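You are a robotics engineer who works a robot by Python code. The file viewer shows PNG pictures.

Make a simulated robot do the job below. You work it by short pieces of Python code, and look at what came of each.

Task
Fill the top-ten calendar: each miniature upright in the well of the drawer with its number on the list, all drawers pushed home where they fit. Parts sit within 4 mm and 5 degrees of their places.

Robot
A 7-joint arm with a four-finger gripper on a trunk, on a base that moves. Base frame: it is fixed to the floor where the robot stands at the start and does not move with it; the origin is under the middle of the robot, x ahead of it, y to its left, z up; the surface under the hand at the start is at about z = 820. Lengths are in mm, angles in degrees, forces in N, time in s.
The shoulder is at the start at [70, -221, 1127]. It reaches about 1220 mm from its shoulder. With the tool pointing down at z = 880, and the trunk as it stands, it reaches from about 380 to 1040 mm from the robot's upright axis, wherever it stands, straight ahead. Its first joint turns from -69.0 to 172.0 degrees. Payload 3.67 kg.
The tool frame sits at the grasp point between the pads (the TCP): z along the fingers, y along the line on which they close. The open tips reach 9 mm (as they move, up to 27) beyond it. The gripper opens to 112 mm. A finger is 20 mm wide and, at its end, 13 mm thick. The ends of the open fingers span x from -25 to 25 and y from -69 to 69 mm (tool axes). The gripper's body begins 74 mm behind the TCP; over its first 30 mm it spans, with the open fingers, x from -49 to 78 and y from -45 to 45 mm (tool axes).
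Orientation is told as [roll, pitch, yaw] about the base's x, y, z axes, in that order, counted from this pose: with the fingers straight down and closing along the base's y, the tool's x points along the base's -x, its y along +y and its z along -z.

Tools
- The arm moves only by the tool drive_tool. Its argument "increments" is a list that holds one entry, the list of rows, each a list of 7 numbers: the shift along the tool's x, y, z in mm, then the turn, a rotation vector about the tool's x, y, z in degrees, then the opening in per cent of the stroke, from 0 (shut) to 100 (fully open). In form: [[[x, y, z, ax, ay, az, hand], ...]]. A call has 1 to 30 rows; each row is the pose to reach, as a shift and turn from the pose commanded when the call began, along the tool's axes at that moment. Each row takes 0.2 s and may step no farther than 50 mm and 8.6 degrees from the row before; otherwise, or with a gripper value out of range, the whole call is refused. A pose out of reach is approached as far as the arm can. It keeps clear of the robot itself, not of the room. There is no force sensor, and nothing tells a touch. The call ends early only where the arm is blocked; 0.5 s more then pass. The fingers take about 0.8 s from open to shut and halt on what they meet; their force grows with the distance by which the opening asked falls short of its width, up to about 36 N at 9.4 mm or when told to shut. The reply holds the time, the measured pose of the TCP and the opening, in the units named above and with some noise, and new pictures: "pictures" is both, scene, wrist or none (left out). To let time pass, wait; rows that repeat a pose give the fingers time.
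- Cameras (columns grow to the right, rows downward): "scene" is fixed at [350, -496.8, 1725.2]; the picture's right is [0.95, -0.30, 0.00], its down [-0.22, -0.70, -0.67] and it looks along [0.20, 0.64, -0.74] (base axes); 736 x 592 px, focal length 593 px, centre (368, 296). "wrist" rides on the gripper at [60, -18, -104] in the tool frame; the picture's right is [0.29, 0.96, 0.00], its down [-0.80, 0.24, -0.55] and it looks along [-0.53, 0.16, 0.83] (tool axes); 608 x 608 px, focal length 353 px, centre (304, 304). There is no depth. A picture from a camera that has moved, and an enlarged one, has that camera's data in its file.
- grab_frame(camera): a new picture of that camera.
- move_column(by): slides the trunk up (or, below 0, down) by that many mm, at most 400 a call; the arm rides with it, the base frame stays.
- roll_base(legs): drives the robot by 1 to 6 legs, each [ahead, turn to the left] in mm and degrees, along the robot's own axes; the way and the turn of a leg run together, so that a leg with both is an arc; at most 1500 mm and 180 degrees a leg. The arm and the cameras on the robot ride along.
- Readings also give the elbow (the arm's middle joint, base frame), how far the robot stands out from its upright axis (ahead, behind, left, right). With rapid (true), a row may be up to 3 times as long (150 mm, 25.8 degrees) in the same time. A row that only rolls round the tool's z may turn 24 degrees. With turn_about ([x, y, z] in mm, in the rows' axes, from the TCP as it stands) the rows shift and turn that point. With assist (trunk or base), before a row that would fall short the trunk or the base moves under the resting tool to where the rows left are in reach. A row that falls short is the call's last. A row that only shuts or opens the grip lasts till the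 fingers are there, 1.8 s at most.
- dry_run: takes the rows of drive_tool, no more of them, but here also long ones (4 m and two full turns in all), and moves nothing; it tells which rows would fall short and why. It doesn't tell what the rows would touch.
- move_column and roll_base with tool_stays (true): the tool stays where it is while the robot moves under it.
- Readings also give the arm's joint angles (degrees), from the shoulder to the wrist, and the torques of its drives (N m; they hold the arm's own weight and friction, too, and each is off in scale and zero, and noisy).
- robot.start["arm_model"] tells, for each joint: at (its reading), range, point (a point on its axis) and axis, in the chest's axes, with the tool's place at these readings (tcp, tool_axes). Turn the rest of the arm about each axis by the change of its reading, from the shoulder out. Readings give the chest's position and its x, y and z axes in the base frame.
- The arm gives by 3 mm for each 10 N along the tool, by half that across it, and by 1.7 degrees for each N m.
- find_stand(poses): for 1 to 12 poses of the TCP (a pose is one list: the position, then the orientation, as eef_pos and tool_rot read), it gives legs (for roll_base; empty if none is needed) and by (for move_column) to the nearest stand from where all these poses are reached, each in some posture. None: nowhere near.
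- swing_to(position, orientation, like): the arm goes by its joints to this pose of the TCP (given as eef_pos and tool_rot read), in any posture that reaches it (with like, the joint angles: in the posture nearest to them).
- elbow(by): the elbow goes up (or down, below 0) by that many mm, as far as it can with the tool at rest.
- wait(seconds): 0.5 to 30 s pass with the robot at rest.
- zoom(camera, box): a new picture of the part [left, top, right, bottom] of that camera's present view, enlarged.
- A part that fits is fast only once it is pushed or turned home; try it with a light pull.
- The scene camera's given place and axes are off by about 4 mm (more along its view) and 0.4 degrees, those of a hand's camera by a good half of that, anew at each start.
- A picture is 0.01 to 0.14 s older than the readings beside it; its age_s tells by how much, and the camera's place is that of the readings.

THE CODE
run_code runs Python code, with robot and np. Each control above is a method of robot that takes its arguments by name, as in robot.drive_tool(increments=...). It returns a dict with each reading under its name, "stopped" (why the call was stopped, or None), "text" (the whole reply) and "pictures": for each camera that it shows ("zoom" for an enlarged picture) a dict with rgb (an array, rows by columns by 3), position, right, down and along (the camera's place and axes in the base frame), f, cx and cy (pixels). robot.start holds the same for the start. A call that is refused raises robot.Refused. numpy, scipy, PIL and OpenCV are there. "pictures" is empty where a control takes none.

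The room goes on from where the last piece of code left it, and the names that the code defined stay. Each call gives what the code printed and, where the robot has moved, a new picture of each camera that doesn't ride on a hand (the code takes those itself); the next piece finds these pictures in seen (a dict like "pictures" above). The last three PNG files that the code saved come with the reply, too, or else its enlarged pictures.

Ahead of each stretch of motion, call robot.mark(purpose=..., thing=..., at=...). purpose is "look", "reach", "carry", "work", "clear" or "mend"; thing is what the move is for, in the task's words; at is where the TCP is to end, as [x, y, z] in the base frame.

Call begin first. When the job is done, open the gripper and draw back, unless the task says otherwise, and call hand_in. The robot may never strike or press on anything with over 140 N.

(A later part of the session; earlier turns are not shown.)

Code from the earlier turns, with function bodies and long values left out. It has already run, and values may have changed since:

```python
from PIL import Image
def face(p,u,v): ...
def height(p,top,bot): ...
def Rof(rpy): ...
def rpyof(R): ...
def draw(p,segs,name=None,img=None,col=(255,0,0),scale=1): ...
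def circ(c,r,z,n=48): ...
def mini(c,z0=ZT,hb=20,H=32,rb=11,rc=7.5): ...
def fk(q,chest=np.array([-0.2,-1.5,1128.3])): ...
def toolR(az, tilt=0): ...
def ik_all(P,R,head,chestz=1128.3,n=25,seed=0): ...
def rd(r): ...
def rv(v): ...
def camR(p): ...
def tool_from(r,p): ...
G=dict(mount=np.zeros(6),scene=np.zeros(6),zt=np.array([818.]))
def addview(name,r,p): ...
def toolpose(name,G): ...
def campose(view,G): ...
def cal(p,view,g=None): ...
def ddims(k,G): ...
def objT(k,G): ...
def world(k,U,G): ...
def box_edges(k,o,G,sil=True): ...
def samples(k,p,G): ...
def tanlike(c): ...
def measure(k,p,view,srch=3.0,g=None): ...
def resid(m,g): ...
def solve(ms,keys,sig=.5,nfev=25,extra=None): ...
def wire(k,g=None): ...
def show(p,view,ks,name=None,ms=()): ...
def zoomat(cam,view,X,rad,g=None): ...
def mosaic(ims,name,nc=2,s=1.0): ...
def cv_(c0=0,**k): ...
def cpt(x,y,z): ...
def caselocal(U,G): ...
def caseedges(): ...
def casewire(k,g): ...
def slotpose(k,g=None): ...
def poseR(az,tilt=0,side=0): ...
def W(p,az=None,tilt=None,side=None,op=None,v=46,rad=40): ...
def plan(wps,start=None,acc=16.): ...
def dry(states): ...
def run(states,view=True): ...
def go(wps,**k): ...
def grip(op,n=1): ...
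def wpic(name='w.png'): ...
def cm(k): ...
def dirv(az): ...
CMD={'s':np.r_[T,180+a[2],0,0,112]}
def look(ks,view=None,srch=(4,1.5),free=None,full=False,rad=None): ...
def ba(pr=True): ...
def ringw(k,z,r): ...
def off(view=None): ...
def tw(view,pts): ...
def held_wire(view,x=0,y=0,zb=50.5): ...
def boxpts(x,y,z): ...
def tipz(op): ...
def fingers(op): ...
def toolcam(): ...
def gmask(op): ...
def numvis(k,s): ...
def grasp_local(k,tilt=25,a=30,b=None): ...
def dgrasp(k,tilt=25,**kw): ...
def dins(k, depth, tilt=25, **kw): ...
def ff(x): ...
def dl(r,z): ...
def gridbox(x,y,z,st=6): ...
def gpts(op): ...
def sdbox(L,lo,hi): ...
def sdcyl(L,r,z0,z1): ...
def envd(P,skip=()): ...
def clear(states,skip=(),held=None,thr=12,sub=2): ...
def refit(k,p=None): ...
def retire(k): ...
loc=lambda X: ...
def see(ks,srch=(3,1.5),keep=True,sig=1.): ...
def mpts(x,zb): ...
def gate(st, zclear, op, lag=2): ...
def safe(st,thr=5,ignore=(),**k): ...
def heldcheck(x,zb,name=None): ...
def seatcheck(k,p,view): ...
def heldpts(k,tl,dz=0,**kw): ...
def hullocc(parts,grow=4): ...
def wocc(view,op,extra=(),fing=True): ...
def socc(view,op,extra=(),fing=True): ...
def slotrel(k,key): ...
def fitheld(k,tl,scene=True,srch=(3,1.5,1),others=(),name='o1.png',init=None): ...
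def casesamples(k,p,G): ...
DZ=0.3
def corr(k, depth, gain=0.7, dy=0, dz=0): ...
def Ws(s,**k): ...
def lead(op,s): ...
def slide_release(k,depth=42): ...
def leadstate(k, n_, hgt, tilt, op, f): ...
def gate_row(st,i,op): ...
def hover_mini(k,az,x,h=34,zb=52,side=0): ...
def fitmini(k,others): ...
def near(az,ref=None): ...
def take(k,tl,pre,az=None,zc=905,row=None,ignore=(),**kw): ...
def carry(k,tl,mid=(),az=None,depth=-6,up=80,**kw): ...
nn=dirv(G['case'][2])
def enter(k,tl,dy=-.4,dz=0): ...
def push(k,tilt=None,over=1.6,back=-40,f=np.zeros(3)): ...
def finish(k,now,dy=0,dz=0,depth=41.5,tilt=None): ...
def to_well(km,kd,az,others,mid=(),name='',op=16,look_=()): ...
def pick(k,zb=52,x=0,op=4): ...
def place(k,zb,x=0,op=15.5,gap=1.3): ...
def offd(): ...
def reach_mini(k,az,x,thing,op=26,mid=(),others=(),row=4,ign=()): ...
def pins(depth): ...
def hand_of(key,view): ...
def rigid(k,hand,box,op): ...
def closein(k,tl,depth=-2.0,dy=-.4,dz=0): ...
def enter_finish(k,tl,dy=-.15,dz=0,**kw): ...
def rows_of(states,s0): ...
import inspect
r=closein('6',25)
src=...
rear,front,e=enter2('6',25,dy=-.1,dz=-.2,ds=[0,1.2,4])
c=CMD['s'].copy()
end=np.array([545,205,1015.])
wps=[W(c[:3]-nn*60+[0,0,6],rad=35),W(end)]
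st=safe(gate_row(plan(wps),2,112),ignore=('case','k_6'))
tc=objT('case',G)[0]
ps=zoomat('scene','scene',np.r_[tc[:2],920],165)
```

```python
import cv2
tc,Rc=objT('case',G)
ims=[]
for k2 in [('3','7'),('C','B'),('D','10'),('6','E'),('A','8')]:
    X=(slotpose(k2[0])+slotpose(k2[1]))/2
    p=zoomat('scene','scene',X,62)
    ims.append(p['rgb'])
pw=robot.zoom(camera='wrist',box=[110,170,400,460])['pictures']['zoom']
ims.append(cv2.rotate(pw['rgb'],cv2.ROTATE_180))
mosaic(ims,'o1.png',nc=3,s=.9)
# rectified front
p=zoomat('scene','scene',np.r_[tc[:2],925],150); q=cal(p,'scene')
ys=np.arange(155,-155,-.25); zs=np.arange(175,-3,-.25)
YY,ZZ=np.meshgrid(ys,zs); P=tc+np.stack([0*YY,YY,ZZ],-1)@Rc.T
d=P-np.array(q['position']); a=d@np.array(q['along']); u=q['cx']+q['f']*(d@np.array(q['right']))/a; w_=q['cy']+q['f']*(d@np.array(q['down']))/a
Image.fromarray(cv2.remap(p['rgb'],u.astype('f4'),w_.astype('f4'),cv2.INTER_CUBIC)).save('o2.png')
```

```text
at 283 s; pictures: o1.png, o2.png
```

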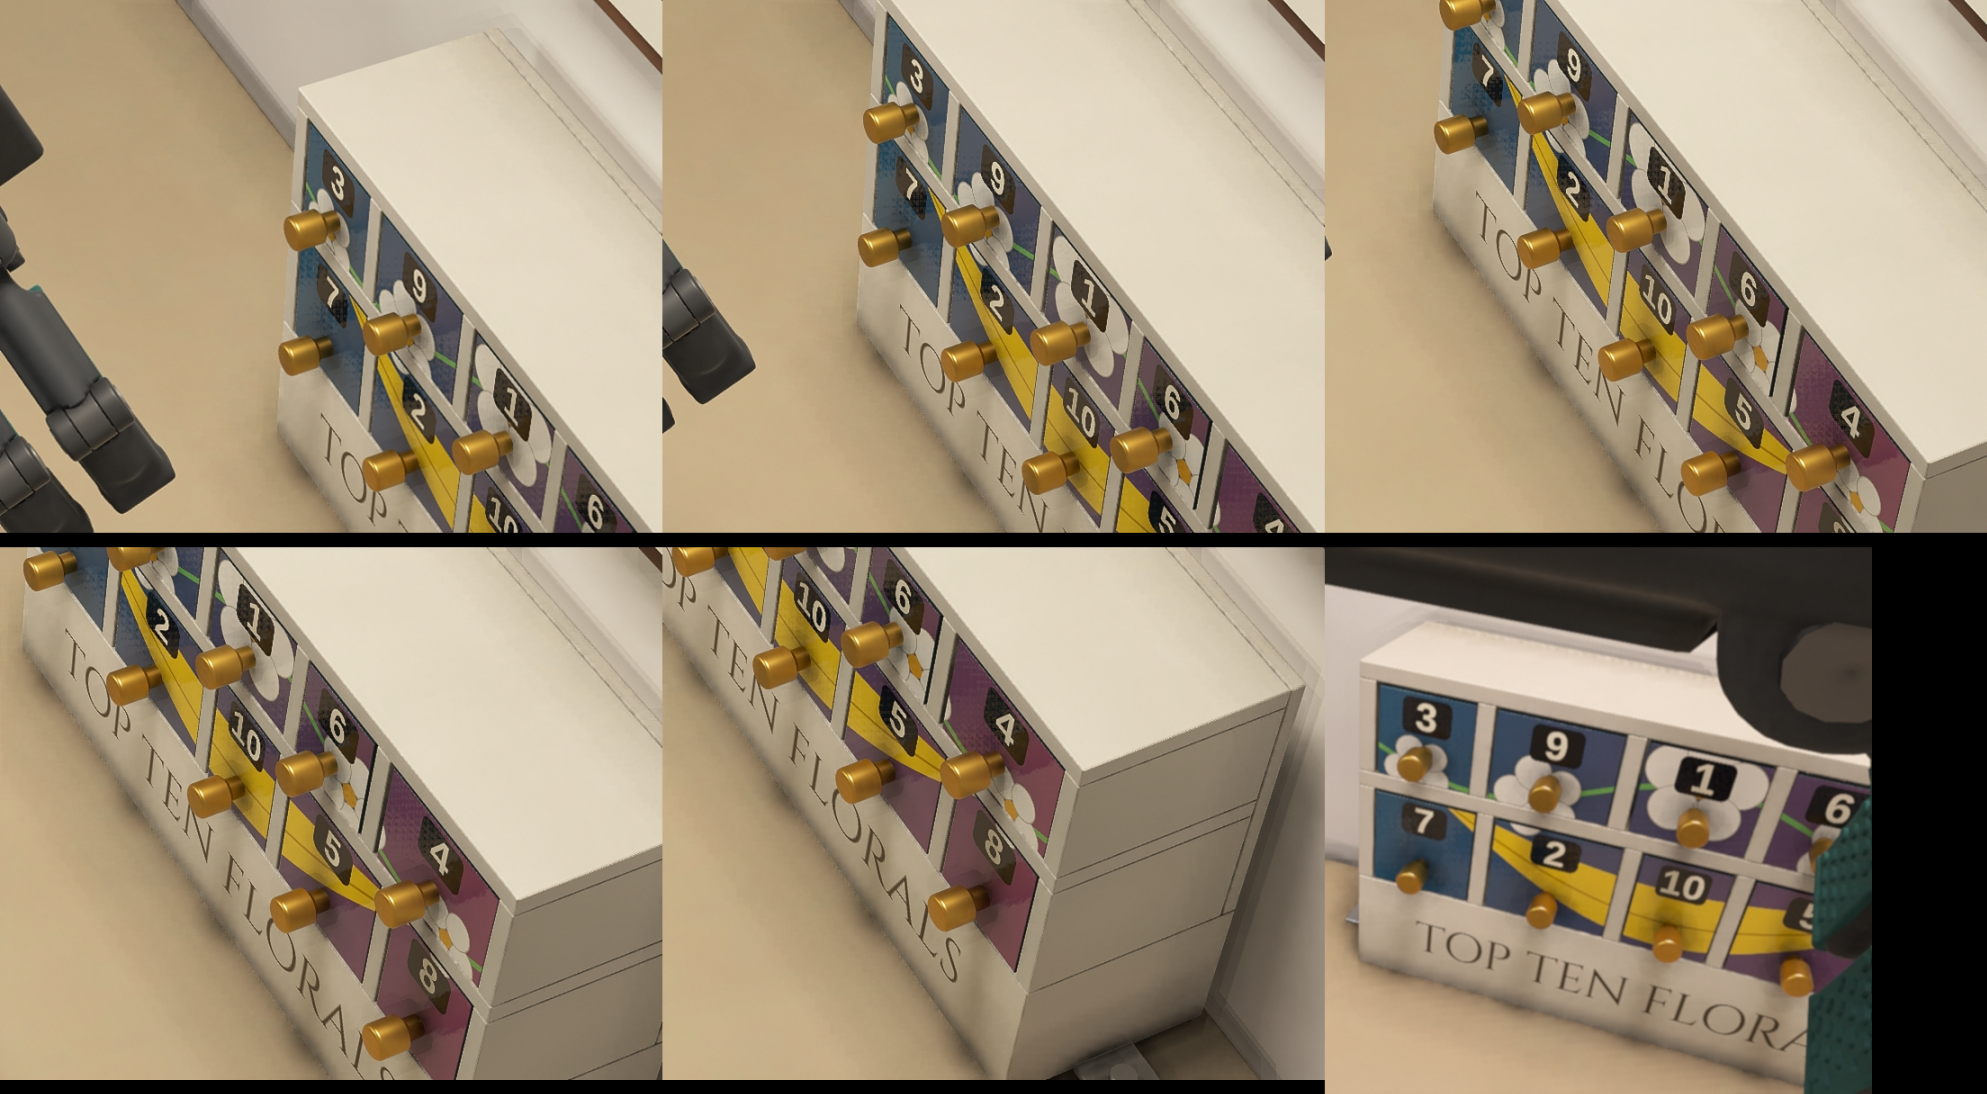

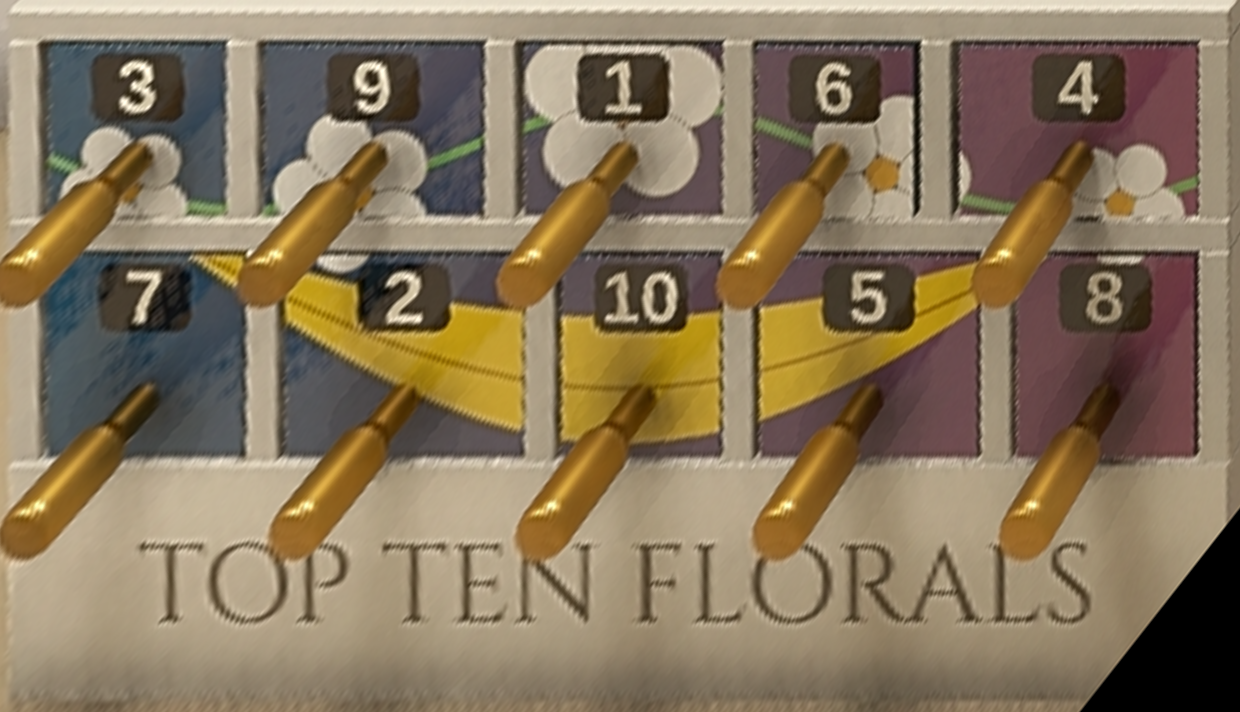

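Request:
hand_in()

```text
Handed in.
```

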